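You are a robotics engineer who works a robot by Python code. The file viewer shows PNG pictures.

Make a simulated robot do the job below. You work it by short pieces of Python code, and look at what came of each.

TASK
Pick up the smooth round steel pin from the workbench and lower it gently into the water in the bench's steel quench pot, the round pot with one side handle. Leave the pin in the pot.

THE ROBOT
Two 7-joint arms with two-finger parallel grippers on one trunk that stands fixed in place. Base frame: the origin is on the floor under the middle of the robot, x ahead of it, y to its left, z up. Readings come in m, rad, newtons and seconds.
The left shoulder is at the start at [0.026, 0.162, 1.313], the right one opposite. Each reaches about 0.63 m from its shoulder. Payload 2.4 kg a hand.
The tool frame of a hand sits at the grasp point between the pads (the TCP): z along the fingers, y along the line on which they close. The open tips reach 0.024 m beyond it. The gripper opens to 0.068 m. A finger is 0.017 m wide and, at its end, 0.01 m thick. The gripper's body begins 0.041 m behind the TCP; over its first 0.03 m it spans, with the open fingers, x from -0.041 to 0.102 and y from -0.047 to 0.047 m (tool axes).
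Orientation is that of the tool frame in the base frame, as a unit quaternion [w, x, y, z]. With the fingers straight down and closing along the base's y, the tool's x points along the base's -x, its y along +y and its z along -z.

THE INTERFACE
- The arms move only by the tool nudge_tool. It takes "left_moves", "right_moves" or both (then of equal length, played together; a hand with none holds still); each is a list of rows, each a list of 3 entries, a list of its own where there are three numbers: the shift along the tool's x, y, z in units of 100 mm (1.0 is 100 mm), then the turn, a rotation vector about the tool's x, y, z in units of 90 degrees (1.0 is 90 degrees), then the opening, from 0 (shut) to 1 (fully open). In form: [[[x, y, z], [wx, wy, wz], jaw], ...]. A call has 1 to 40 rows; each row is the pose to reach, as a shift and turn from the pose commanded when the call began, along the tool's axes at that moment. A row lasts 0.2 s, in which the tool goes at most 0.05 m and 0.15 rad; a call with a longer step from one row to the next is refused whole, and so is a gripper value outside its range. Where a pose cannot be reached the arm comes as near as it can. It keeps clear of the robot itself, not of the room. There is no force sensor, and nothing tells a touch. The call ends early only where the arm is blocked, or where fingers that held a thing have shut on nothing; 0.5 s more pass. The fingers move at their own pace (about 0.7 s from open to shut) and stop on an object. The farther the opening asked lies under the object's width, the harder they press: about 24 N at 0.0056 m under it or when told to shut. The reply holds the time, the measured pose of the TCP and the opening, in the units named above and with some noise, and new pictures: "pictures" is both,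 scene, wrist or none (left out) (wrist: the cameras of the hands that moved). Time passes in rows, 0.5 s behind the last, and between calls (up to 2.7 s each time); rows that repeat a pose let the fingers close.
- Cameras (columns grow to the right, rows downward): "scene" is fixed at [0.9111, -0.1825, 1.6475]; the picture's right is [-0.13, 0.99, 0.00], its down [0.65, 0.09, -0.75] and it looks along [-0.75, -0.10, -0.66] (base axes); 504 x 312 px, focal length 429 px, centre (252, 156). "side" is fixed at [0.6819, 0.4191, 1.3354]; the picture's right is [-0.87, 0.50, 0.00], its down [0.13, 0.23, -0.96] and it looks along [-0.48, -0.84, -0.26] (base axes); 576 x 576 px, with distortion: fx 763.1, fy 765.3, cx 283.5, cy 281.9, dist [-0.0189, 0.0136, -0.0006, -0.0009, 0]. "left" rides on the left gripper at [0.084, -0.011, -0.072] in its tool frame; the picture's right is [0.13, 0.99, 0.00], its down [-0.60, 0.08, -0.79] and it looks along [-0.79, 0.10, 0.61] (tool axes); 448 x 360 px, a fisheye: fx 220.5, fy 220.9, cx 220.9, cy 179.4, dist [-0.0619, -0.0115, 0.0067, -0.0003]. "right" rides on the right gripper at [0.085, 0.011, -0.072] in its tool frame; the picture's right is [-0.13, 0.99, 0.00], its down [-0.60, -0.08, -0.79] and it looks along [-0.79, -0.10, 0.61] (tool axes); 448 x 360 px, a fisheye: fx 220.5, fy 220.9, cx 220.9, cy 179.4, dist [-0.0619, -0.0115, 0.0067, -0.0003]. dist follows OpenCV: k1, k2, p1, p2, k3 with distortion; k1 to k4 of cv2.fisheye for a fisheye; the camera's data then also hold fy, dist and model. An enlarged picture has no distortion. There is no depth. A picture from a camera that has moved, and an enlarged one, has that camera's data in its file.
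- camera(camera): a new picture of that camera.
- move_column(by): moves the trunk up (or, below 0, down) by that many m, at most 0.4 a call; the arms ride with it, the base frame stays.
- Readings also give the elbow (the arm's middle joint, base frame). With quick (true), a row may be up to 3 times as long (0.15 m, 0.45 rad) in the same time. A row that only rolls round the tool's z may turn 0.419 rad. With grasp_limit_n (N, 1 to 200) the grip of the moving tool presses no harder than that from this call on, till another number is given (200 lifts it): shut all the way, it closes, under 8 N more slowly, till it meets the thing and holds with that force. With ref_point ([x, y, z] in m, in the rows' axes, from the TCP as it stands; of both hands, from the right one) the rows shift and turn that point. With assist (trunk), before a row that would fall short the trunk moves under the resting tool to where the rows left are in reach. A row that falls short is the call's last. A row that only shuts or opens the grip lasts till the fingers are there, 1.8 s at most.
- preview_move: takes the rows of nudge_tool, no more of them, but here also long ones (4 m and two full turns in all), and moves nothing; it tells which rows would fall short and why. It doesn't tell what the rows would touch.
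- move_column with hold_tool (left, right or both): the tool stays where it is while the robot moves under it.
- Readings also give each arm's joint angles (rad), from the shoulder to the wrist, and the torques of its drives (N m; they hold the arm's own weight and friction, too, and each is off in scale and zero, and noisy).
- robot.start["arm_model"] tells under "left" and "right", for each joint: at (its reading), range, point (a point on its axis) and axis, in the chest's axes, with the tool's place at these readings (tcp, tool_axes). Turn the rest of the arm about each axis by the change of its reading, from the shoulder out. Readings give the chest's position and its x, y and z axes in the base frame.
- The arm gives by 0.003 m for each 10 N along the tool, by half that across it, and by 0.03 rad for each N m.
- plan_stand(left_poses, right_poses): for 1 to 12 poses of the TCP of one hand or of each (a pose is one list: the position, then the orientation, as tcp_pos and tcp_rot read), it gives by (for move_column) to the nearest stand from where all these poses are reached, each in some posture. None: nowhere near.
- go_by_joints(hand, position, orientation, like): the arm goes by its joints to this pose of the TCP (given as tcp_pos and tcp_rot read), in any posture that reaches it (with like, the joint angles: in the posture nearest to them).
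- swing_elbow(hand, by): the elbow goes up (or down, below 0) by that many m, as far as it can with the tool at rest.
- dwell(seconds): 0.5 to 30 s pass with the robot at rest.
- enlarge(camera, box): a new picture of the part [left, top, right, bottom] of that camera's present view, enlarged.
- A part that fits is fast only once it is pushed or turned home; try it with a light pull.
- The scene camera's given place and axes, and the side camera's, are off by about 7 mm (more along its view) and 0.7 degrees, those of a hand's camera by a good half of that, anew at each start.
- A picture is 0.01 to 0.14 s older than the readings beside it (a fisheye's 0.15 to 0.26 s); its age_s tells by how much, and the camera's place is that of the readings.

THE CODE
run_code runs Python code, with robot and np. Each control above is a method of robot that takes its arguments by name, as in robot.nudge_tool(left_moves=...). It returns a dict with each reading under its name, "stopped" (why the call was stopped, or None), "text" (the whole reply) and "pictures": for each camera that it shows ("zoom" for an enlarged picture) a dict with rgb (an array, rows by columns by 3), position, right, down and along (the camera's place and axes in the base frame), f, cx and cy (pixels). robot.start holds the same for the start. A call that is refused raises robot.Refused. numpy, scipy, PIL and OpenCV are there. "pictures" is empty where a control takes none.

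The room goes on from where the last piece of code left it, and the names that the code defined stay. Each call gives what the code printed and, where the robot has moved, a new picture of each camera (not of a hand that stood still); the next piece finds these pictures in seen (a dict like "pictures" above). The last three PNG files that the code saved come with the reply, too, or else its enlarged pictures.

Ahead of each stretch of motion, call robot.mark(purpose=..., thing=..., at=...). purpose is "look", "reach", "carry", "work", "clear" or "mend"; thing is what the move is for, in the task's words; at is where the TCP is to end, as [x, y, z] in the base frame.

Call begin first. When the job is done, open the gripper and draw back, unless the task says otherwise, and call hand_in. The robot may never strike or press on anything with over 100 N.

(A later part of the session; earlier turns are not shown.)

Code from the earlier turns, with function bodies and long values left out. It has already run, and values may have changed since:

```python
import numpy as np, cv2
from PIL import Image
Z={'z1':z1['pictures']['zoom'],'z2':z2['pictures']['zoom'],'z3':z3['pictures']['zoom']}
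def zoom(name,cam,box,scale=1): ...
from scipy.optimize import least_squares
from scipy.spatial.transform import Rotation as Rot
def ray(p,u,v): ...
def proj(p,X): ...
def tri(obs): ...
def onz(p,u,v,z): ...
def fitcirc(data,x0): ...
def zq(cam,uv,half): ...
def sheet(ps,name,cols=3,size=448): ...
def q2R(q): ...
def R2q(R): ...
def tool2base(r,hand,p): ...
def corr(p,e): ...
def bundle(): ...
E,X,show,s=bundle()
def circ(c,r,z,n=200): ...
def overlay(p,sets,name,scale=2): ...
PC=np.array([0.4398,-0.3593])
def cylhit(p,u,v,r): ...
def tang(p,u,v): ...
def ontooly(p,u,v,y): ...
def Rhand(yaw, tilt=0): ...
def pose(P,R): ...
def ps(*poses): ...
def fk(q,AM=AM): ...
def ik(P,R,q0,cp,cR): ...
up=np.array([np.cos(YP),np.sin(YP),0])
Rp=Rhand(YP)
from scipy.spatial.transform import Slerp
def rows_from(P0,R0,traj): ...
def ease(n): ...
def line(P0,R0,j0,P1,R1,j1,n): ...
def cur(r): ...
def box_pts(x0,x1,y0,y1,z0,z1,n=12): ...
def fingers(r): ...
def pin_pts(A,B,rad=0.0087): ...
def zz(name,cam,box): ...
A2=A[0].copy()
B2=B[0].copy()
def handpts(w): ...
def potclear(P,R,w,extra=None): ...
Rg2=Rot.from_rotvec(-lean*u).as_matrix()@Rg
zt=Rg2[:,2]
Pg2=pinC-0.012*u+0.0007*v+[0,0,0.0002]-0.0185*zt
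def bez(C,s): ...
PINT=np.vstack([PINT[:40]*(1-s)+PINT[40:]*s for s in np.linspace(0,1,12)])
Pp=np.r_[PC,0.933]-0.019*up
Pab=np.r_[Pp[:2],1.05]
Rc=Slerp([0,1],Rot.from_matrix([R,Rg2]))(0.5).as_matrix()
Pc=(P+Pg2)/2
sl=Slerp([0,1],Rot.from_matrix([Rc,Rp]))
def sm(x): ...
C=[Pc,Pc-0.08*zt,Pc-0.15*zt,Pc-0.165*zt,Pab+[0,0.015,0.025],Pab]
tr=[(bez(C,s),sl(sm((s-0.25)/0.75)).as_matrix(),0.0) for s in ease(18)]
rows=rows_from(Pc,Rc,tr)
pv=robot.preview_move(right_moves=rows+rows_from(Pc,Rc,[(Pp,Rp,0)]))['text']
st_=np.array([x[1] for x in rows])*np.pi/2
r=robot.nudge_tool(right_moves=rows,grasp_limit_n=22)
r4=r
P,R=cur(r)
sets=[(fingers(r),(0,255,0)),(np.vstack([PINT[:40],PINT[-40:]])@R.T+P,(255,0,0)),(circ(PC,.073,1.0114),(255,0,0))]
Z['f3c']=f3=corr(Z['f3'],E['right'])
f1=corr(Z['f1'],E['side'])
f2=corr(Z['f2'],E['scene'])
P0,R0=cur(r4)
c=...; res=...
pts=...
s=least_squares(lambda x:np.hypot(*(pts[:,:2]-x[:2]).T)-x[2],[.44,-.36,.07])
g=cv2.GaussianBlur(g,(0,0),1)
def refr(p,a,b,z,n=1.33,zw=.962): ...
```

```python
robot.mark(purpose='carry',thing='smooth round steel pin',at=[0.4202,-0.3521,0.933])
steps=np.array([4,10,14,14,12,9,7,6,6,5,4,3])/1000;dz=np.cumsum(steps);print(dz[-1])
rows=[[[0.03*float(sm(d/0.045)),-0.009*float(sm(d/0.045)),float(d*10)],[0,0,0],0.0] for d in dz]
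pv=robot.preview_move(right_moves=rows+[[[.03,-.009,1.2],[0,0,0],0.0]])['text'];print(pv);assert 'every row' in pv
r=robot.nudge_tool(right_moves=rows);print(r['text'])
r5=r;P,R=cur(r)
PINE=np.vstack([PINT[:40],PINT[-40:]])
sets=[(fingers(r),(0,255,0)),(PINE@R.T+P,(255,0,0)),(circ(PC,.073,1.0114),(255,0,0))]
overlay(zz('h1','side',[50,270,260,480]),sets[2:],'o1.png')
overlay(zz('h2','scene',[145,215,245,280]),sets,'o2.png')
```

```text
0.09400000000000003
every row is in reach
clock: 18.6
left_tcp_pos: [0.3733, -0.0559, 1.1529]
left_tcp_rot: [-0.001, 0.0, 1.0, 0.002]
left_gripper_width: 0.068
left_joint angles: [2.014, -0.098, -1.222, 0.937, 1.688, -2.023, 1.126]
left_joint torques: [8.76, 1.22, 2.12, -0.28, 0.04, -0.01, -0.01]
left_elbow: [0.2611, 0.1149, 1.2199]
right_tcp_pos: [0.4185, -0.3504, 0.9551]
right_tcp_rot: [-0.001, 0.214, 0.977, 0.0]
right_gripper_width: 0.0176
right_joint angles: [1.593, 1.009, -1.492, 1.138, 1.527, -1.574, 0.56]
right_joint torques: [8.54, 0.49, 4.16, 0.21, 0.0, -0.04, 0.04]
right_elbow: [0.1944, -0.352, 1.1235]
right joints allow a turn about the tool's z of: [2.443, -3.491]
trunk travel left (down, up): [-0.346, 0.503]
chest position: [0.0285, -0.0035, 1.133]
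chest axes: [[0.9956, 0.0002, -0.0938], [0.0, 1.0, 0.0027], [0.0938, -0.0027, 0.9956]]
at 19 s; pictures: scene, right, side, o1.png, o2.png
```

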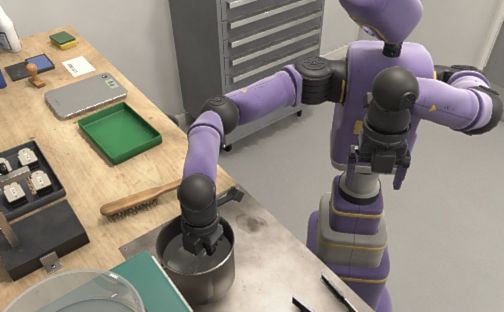

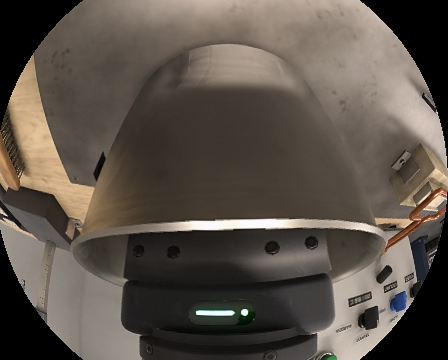

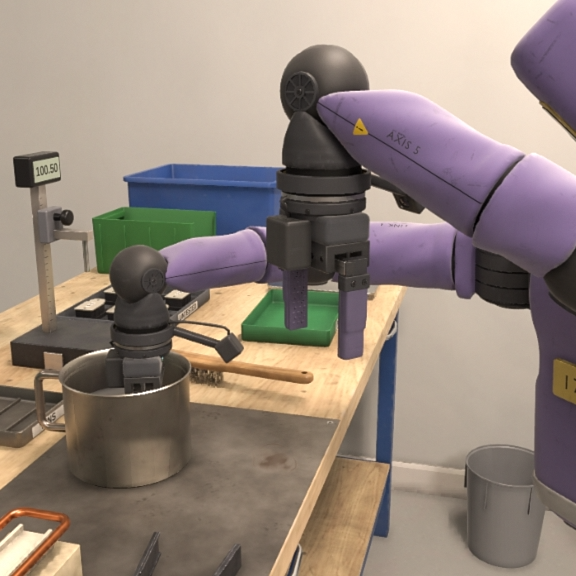

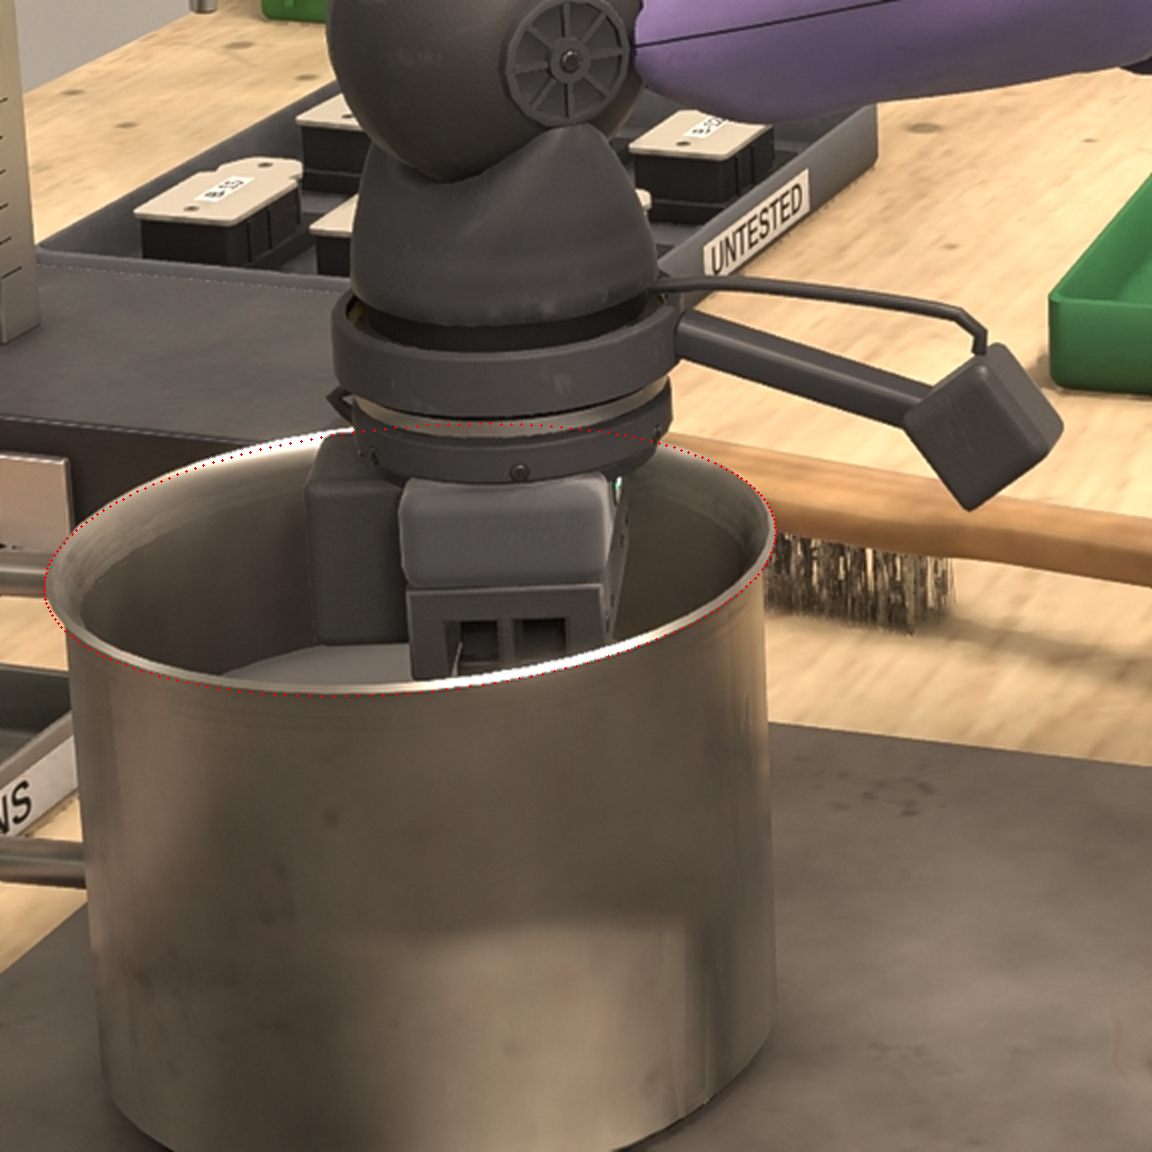

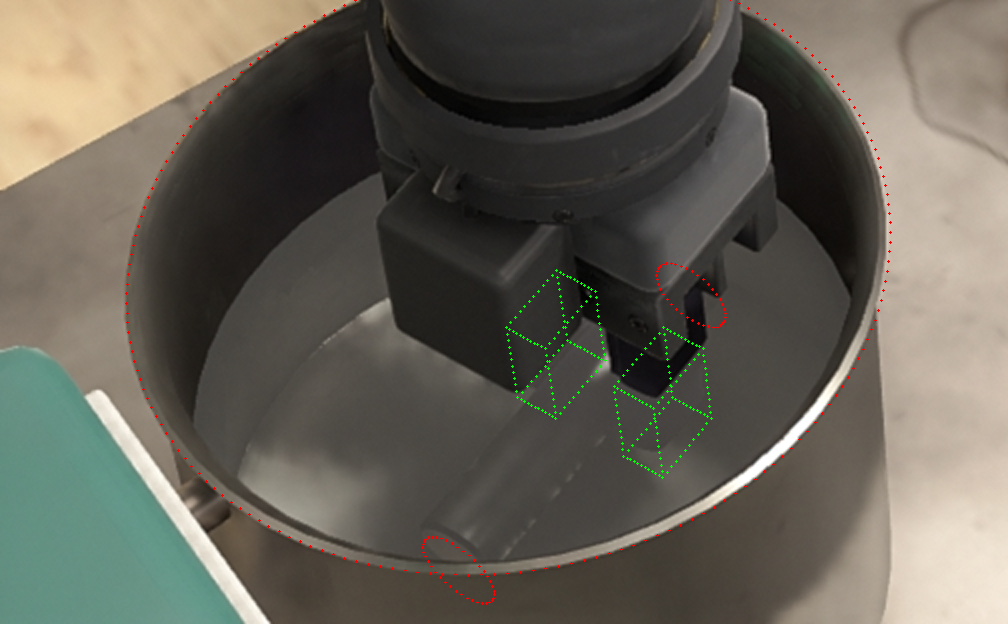

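```python
robot.mark(purpose='carry',thing='smooth round steel pin',at=[0.419,-0.351,0.9325])
rows=[[[0,0,float(d/100)],[0,0,0],0.0] for d in np.cumsum([3,6,6,4,2.5,1.5])]
r=robot.nudge_tool(right_moves=rows);print(r['text'])
r6=r;P,R=cur(r)
sets=[(circ(PC,.073,1.0114),(255,0,0))]
overlay(zz('i1','side',[50,290,260,500]),sets,'o1.png')
overlay(zz('i2','scene',[145,215,245,280]),sets,'o2.png')
```

```text
clock: 20.0
left_tcp_pos: [0.3733, -0.0558, 1.1529]
left_tcp_rot: [-0.001, 0.0, 1.0, 0.002]
left_gripper_width: 0.068
left_joint angles: [2.014, -0.098, -1.222, 0.937, 1.686, -2.023, 1.126]
left_joint torques: [8.45, 1.34, 2.4, -0.42, -0.04, -0.01, 0.0]
left_elbow: [0.2611, 0.1149, 1.2199]
right_tcp_pos: [0.4194, -0.3507, 0.932]
right_tcp_rot: [-0.001, 0.214, 0.977, 0.0]
right_gripper_width: 0.0176
right_joint angles: [1.534, 1.004, -1.494, 1.133, 1.52, -1.513, 0.56]
right_joint torques: [7.97, 0.84, 4.33, -0.04, 0.01, 0.02, 0.0]
right_elbow: [0.1912, -0.3507, 1.1179]
right joints allow a turn about the tool's z of: [2.443, -3.491]
trunk travel left (down, up): [-0.346, 0.503]
chest position: [0.0285, -0.0035, 1.133]
chest axes: [[0.9956, 0.0002, -0.0937], [0.0, 1.0, 0.0026], [0.0937, -0.0026, 0.9956]]
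at 20 s; pictures: scene, right, side, o1.png, o2.png
```

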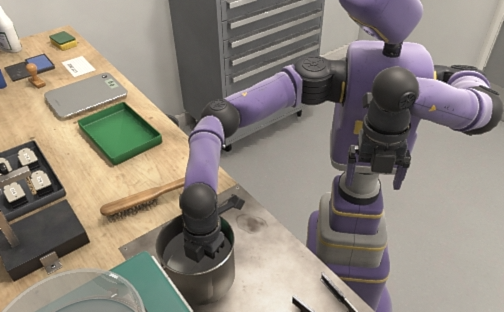

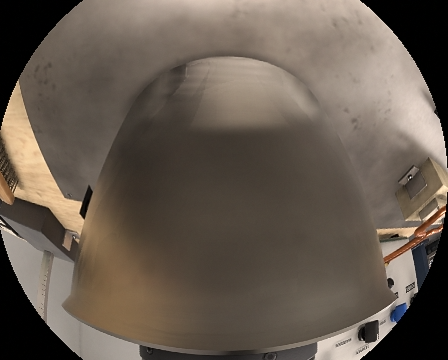

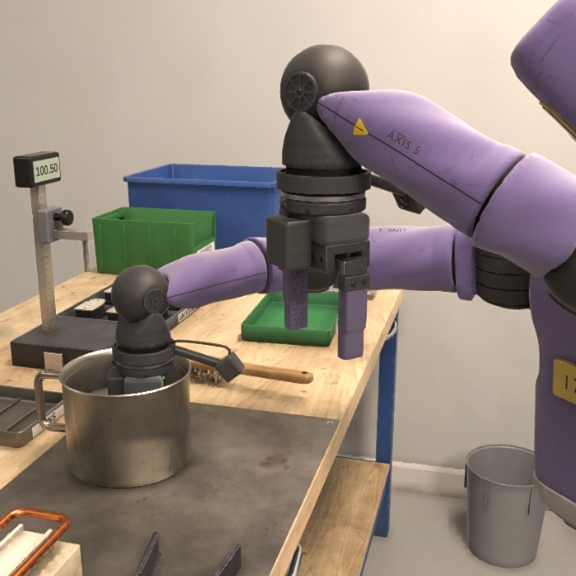

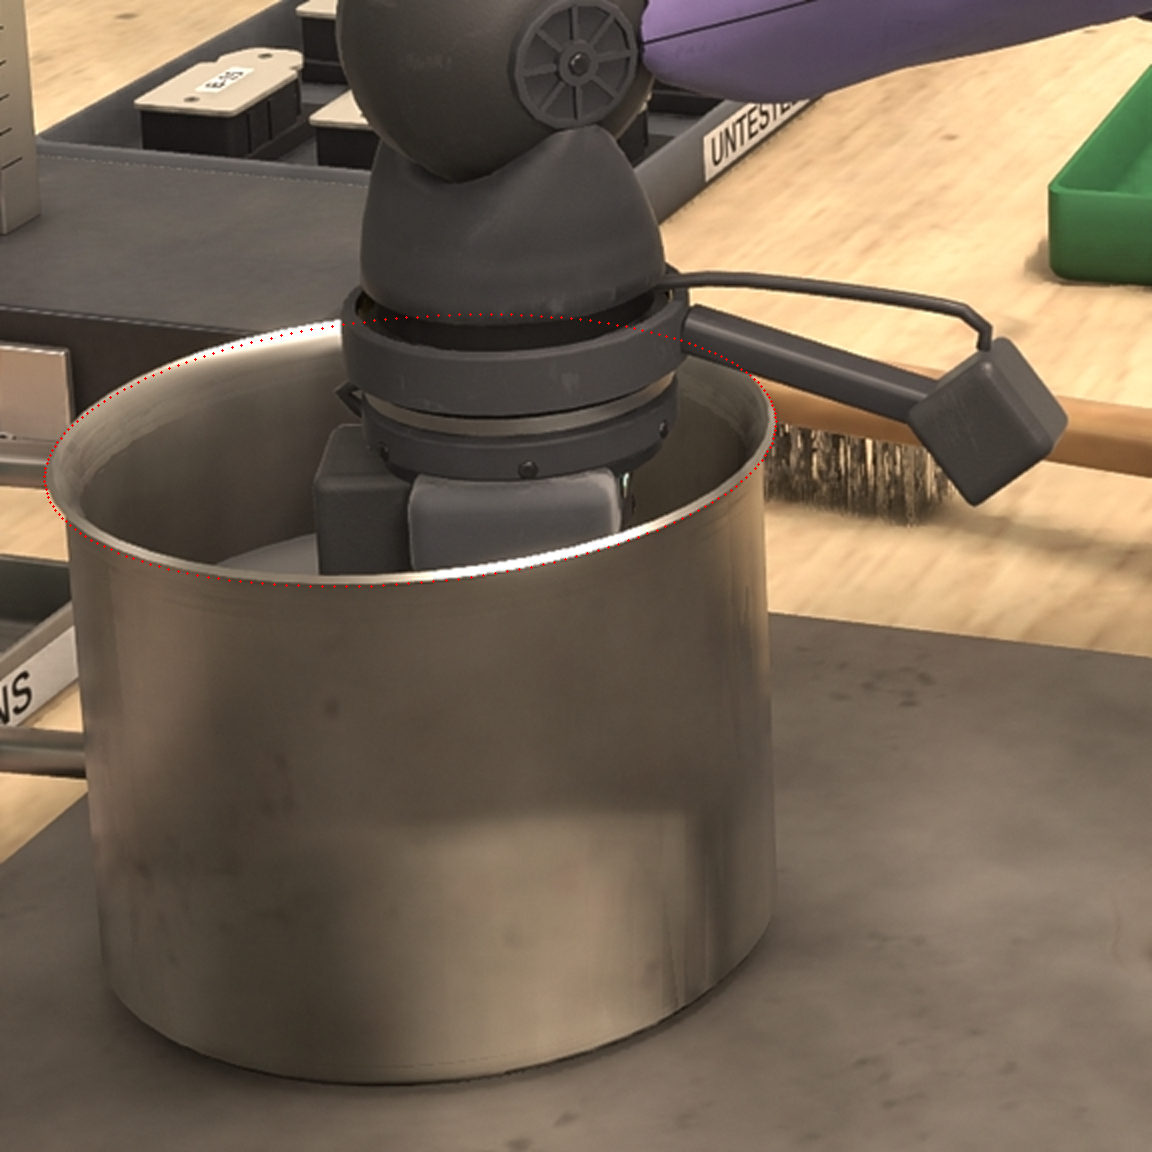

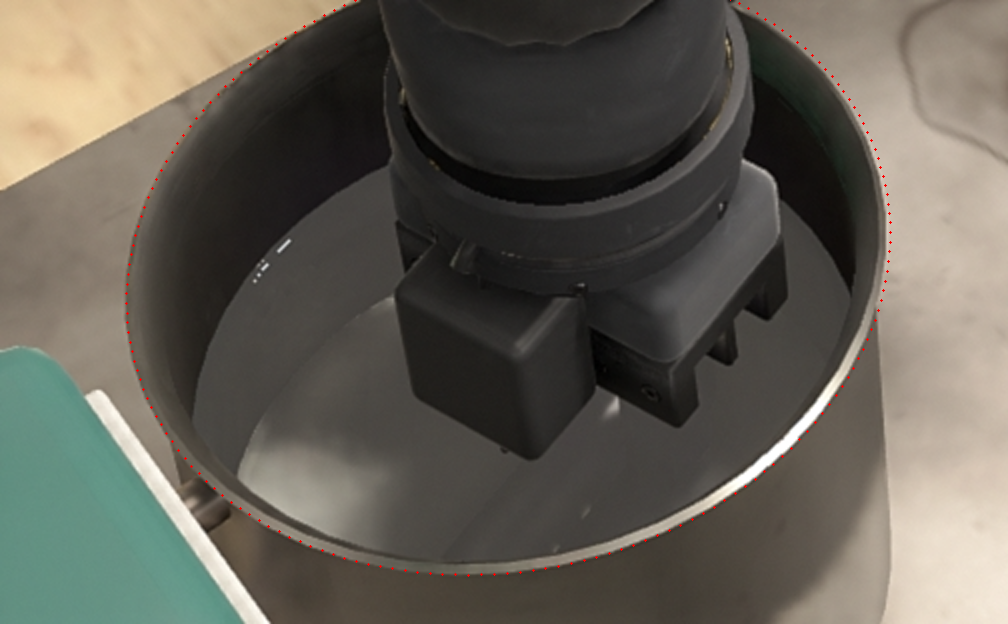

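```python
P,R=cur(r)
rows=[[[0,0,0],[0,0,0],0.33],[[0,0,0],[0,0,0],0.48]]
for s in ease(12):
    h=0.155*s;k=float(sm((h-0.10)/0.055))
    rows.append([[0.10*k,0,float(-h*10)],[0,0,0],0.48+0.52*k])
pv=robot.preview_move(right_moves=rows)['text'];print(pv);assert 'every row' in pv
robot.mark(purpose='clear',thing='smooth round steel pin',at=[float(a) for a in P+R@np.array([.01,0,-.155])])
r=robot.nudge_tool(right_moves=rows);print(r['text'])
sets=[(circ(PC,.073,1.0114),(255,0,0))]
overlay(zz('j2','scene',[135,205,265,290]),sets,'o2.png')
overlay(zz('j3','right',[130,30,320,210]),[],'o3.png')
```

```text
every row is in reach
clock: 23.7
left_tcp_pos: [0.3732, -0.0559, 1.1529]
left_tcp_rot: [-0.001, 0.0, 1.0, 0.002]
left_gripper_width: 0.068
left_joint angles: [2.019, -0.101, -1.22, 0.929, 1.688, -2.026, 1.122]
left_joint torques: [8.77, 1.55, 2.23, 0.09, -0.03, -0.04, 0.01]
left_elbow: [0.2593, 0.1141, 1.2217]
right_tcp_pos: [0.4107, -0.3467, 1.0869]
right_tcp_rot: [-0.001, 0.215, 0.977, 0.0]
right_gripper_width: 0.0674
right_joint angles: [1.929, 0.941, -1.449, 1.045, 1.536, -1.943, 0.539]
right_joint torques: [8.14, -1.94, 3.6, 0.01, -0.04, -0.1, -0.01]
right_elbow: [0.1969, -0.3407, 1.1749]
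right joints allow a turn about the tool's z of: [2.443, -3.491]
trunk travel left (down, up): [-0.346, 0.503]
chest position: [0.0278, -0.0021, 1.1314]
chest axes: [[0.9955, 0.0002, -0.0944], [0.0, 1.0, 0.0025], [0.0944, -0.0025, 0.9955]]
at 24 s; pictures: scene, right, side, o2.png, o3.png
```

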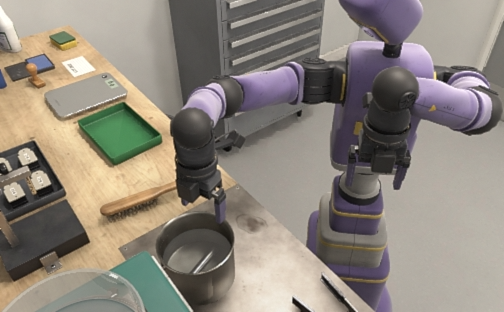

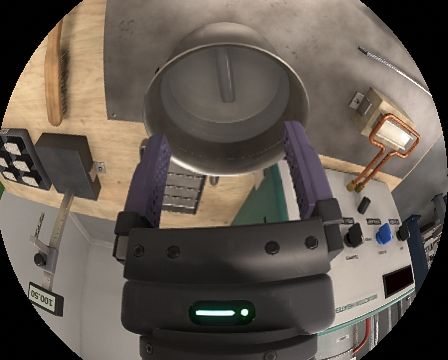

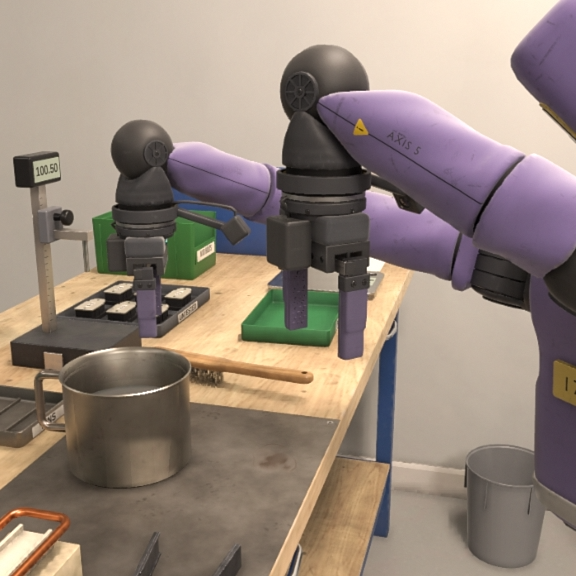

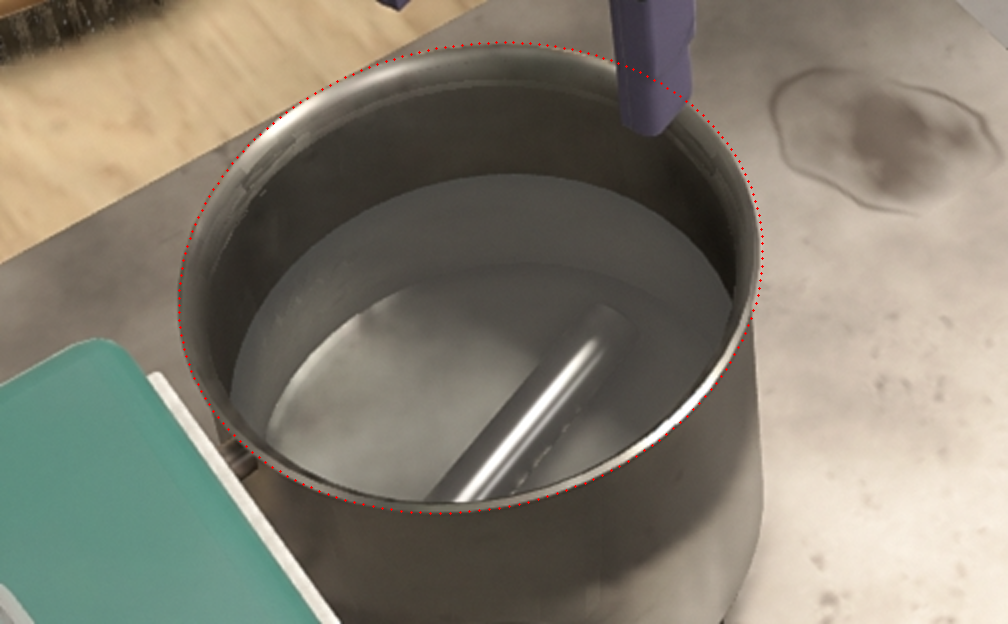

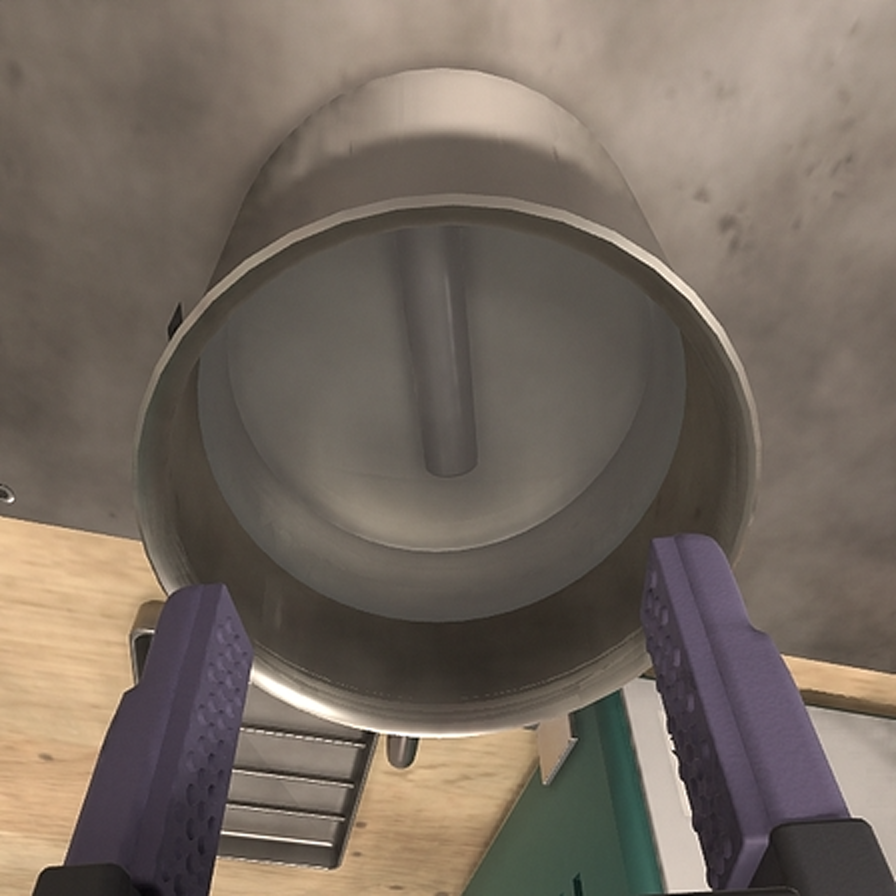

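Request:
hand_in()

```text
Handed in.
```

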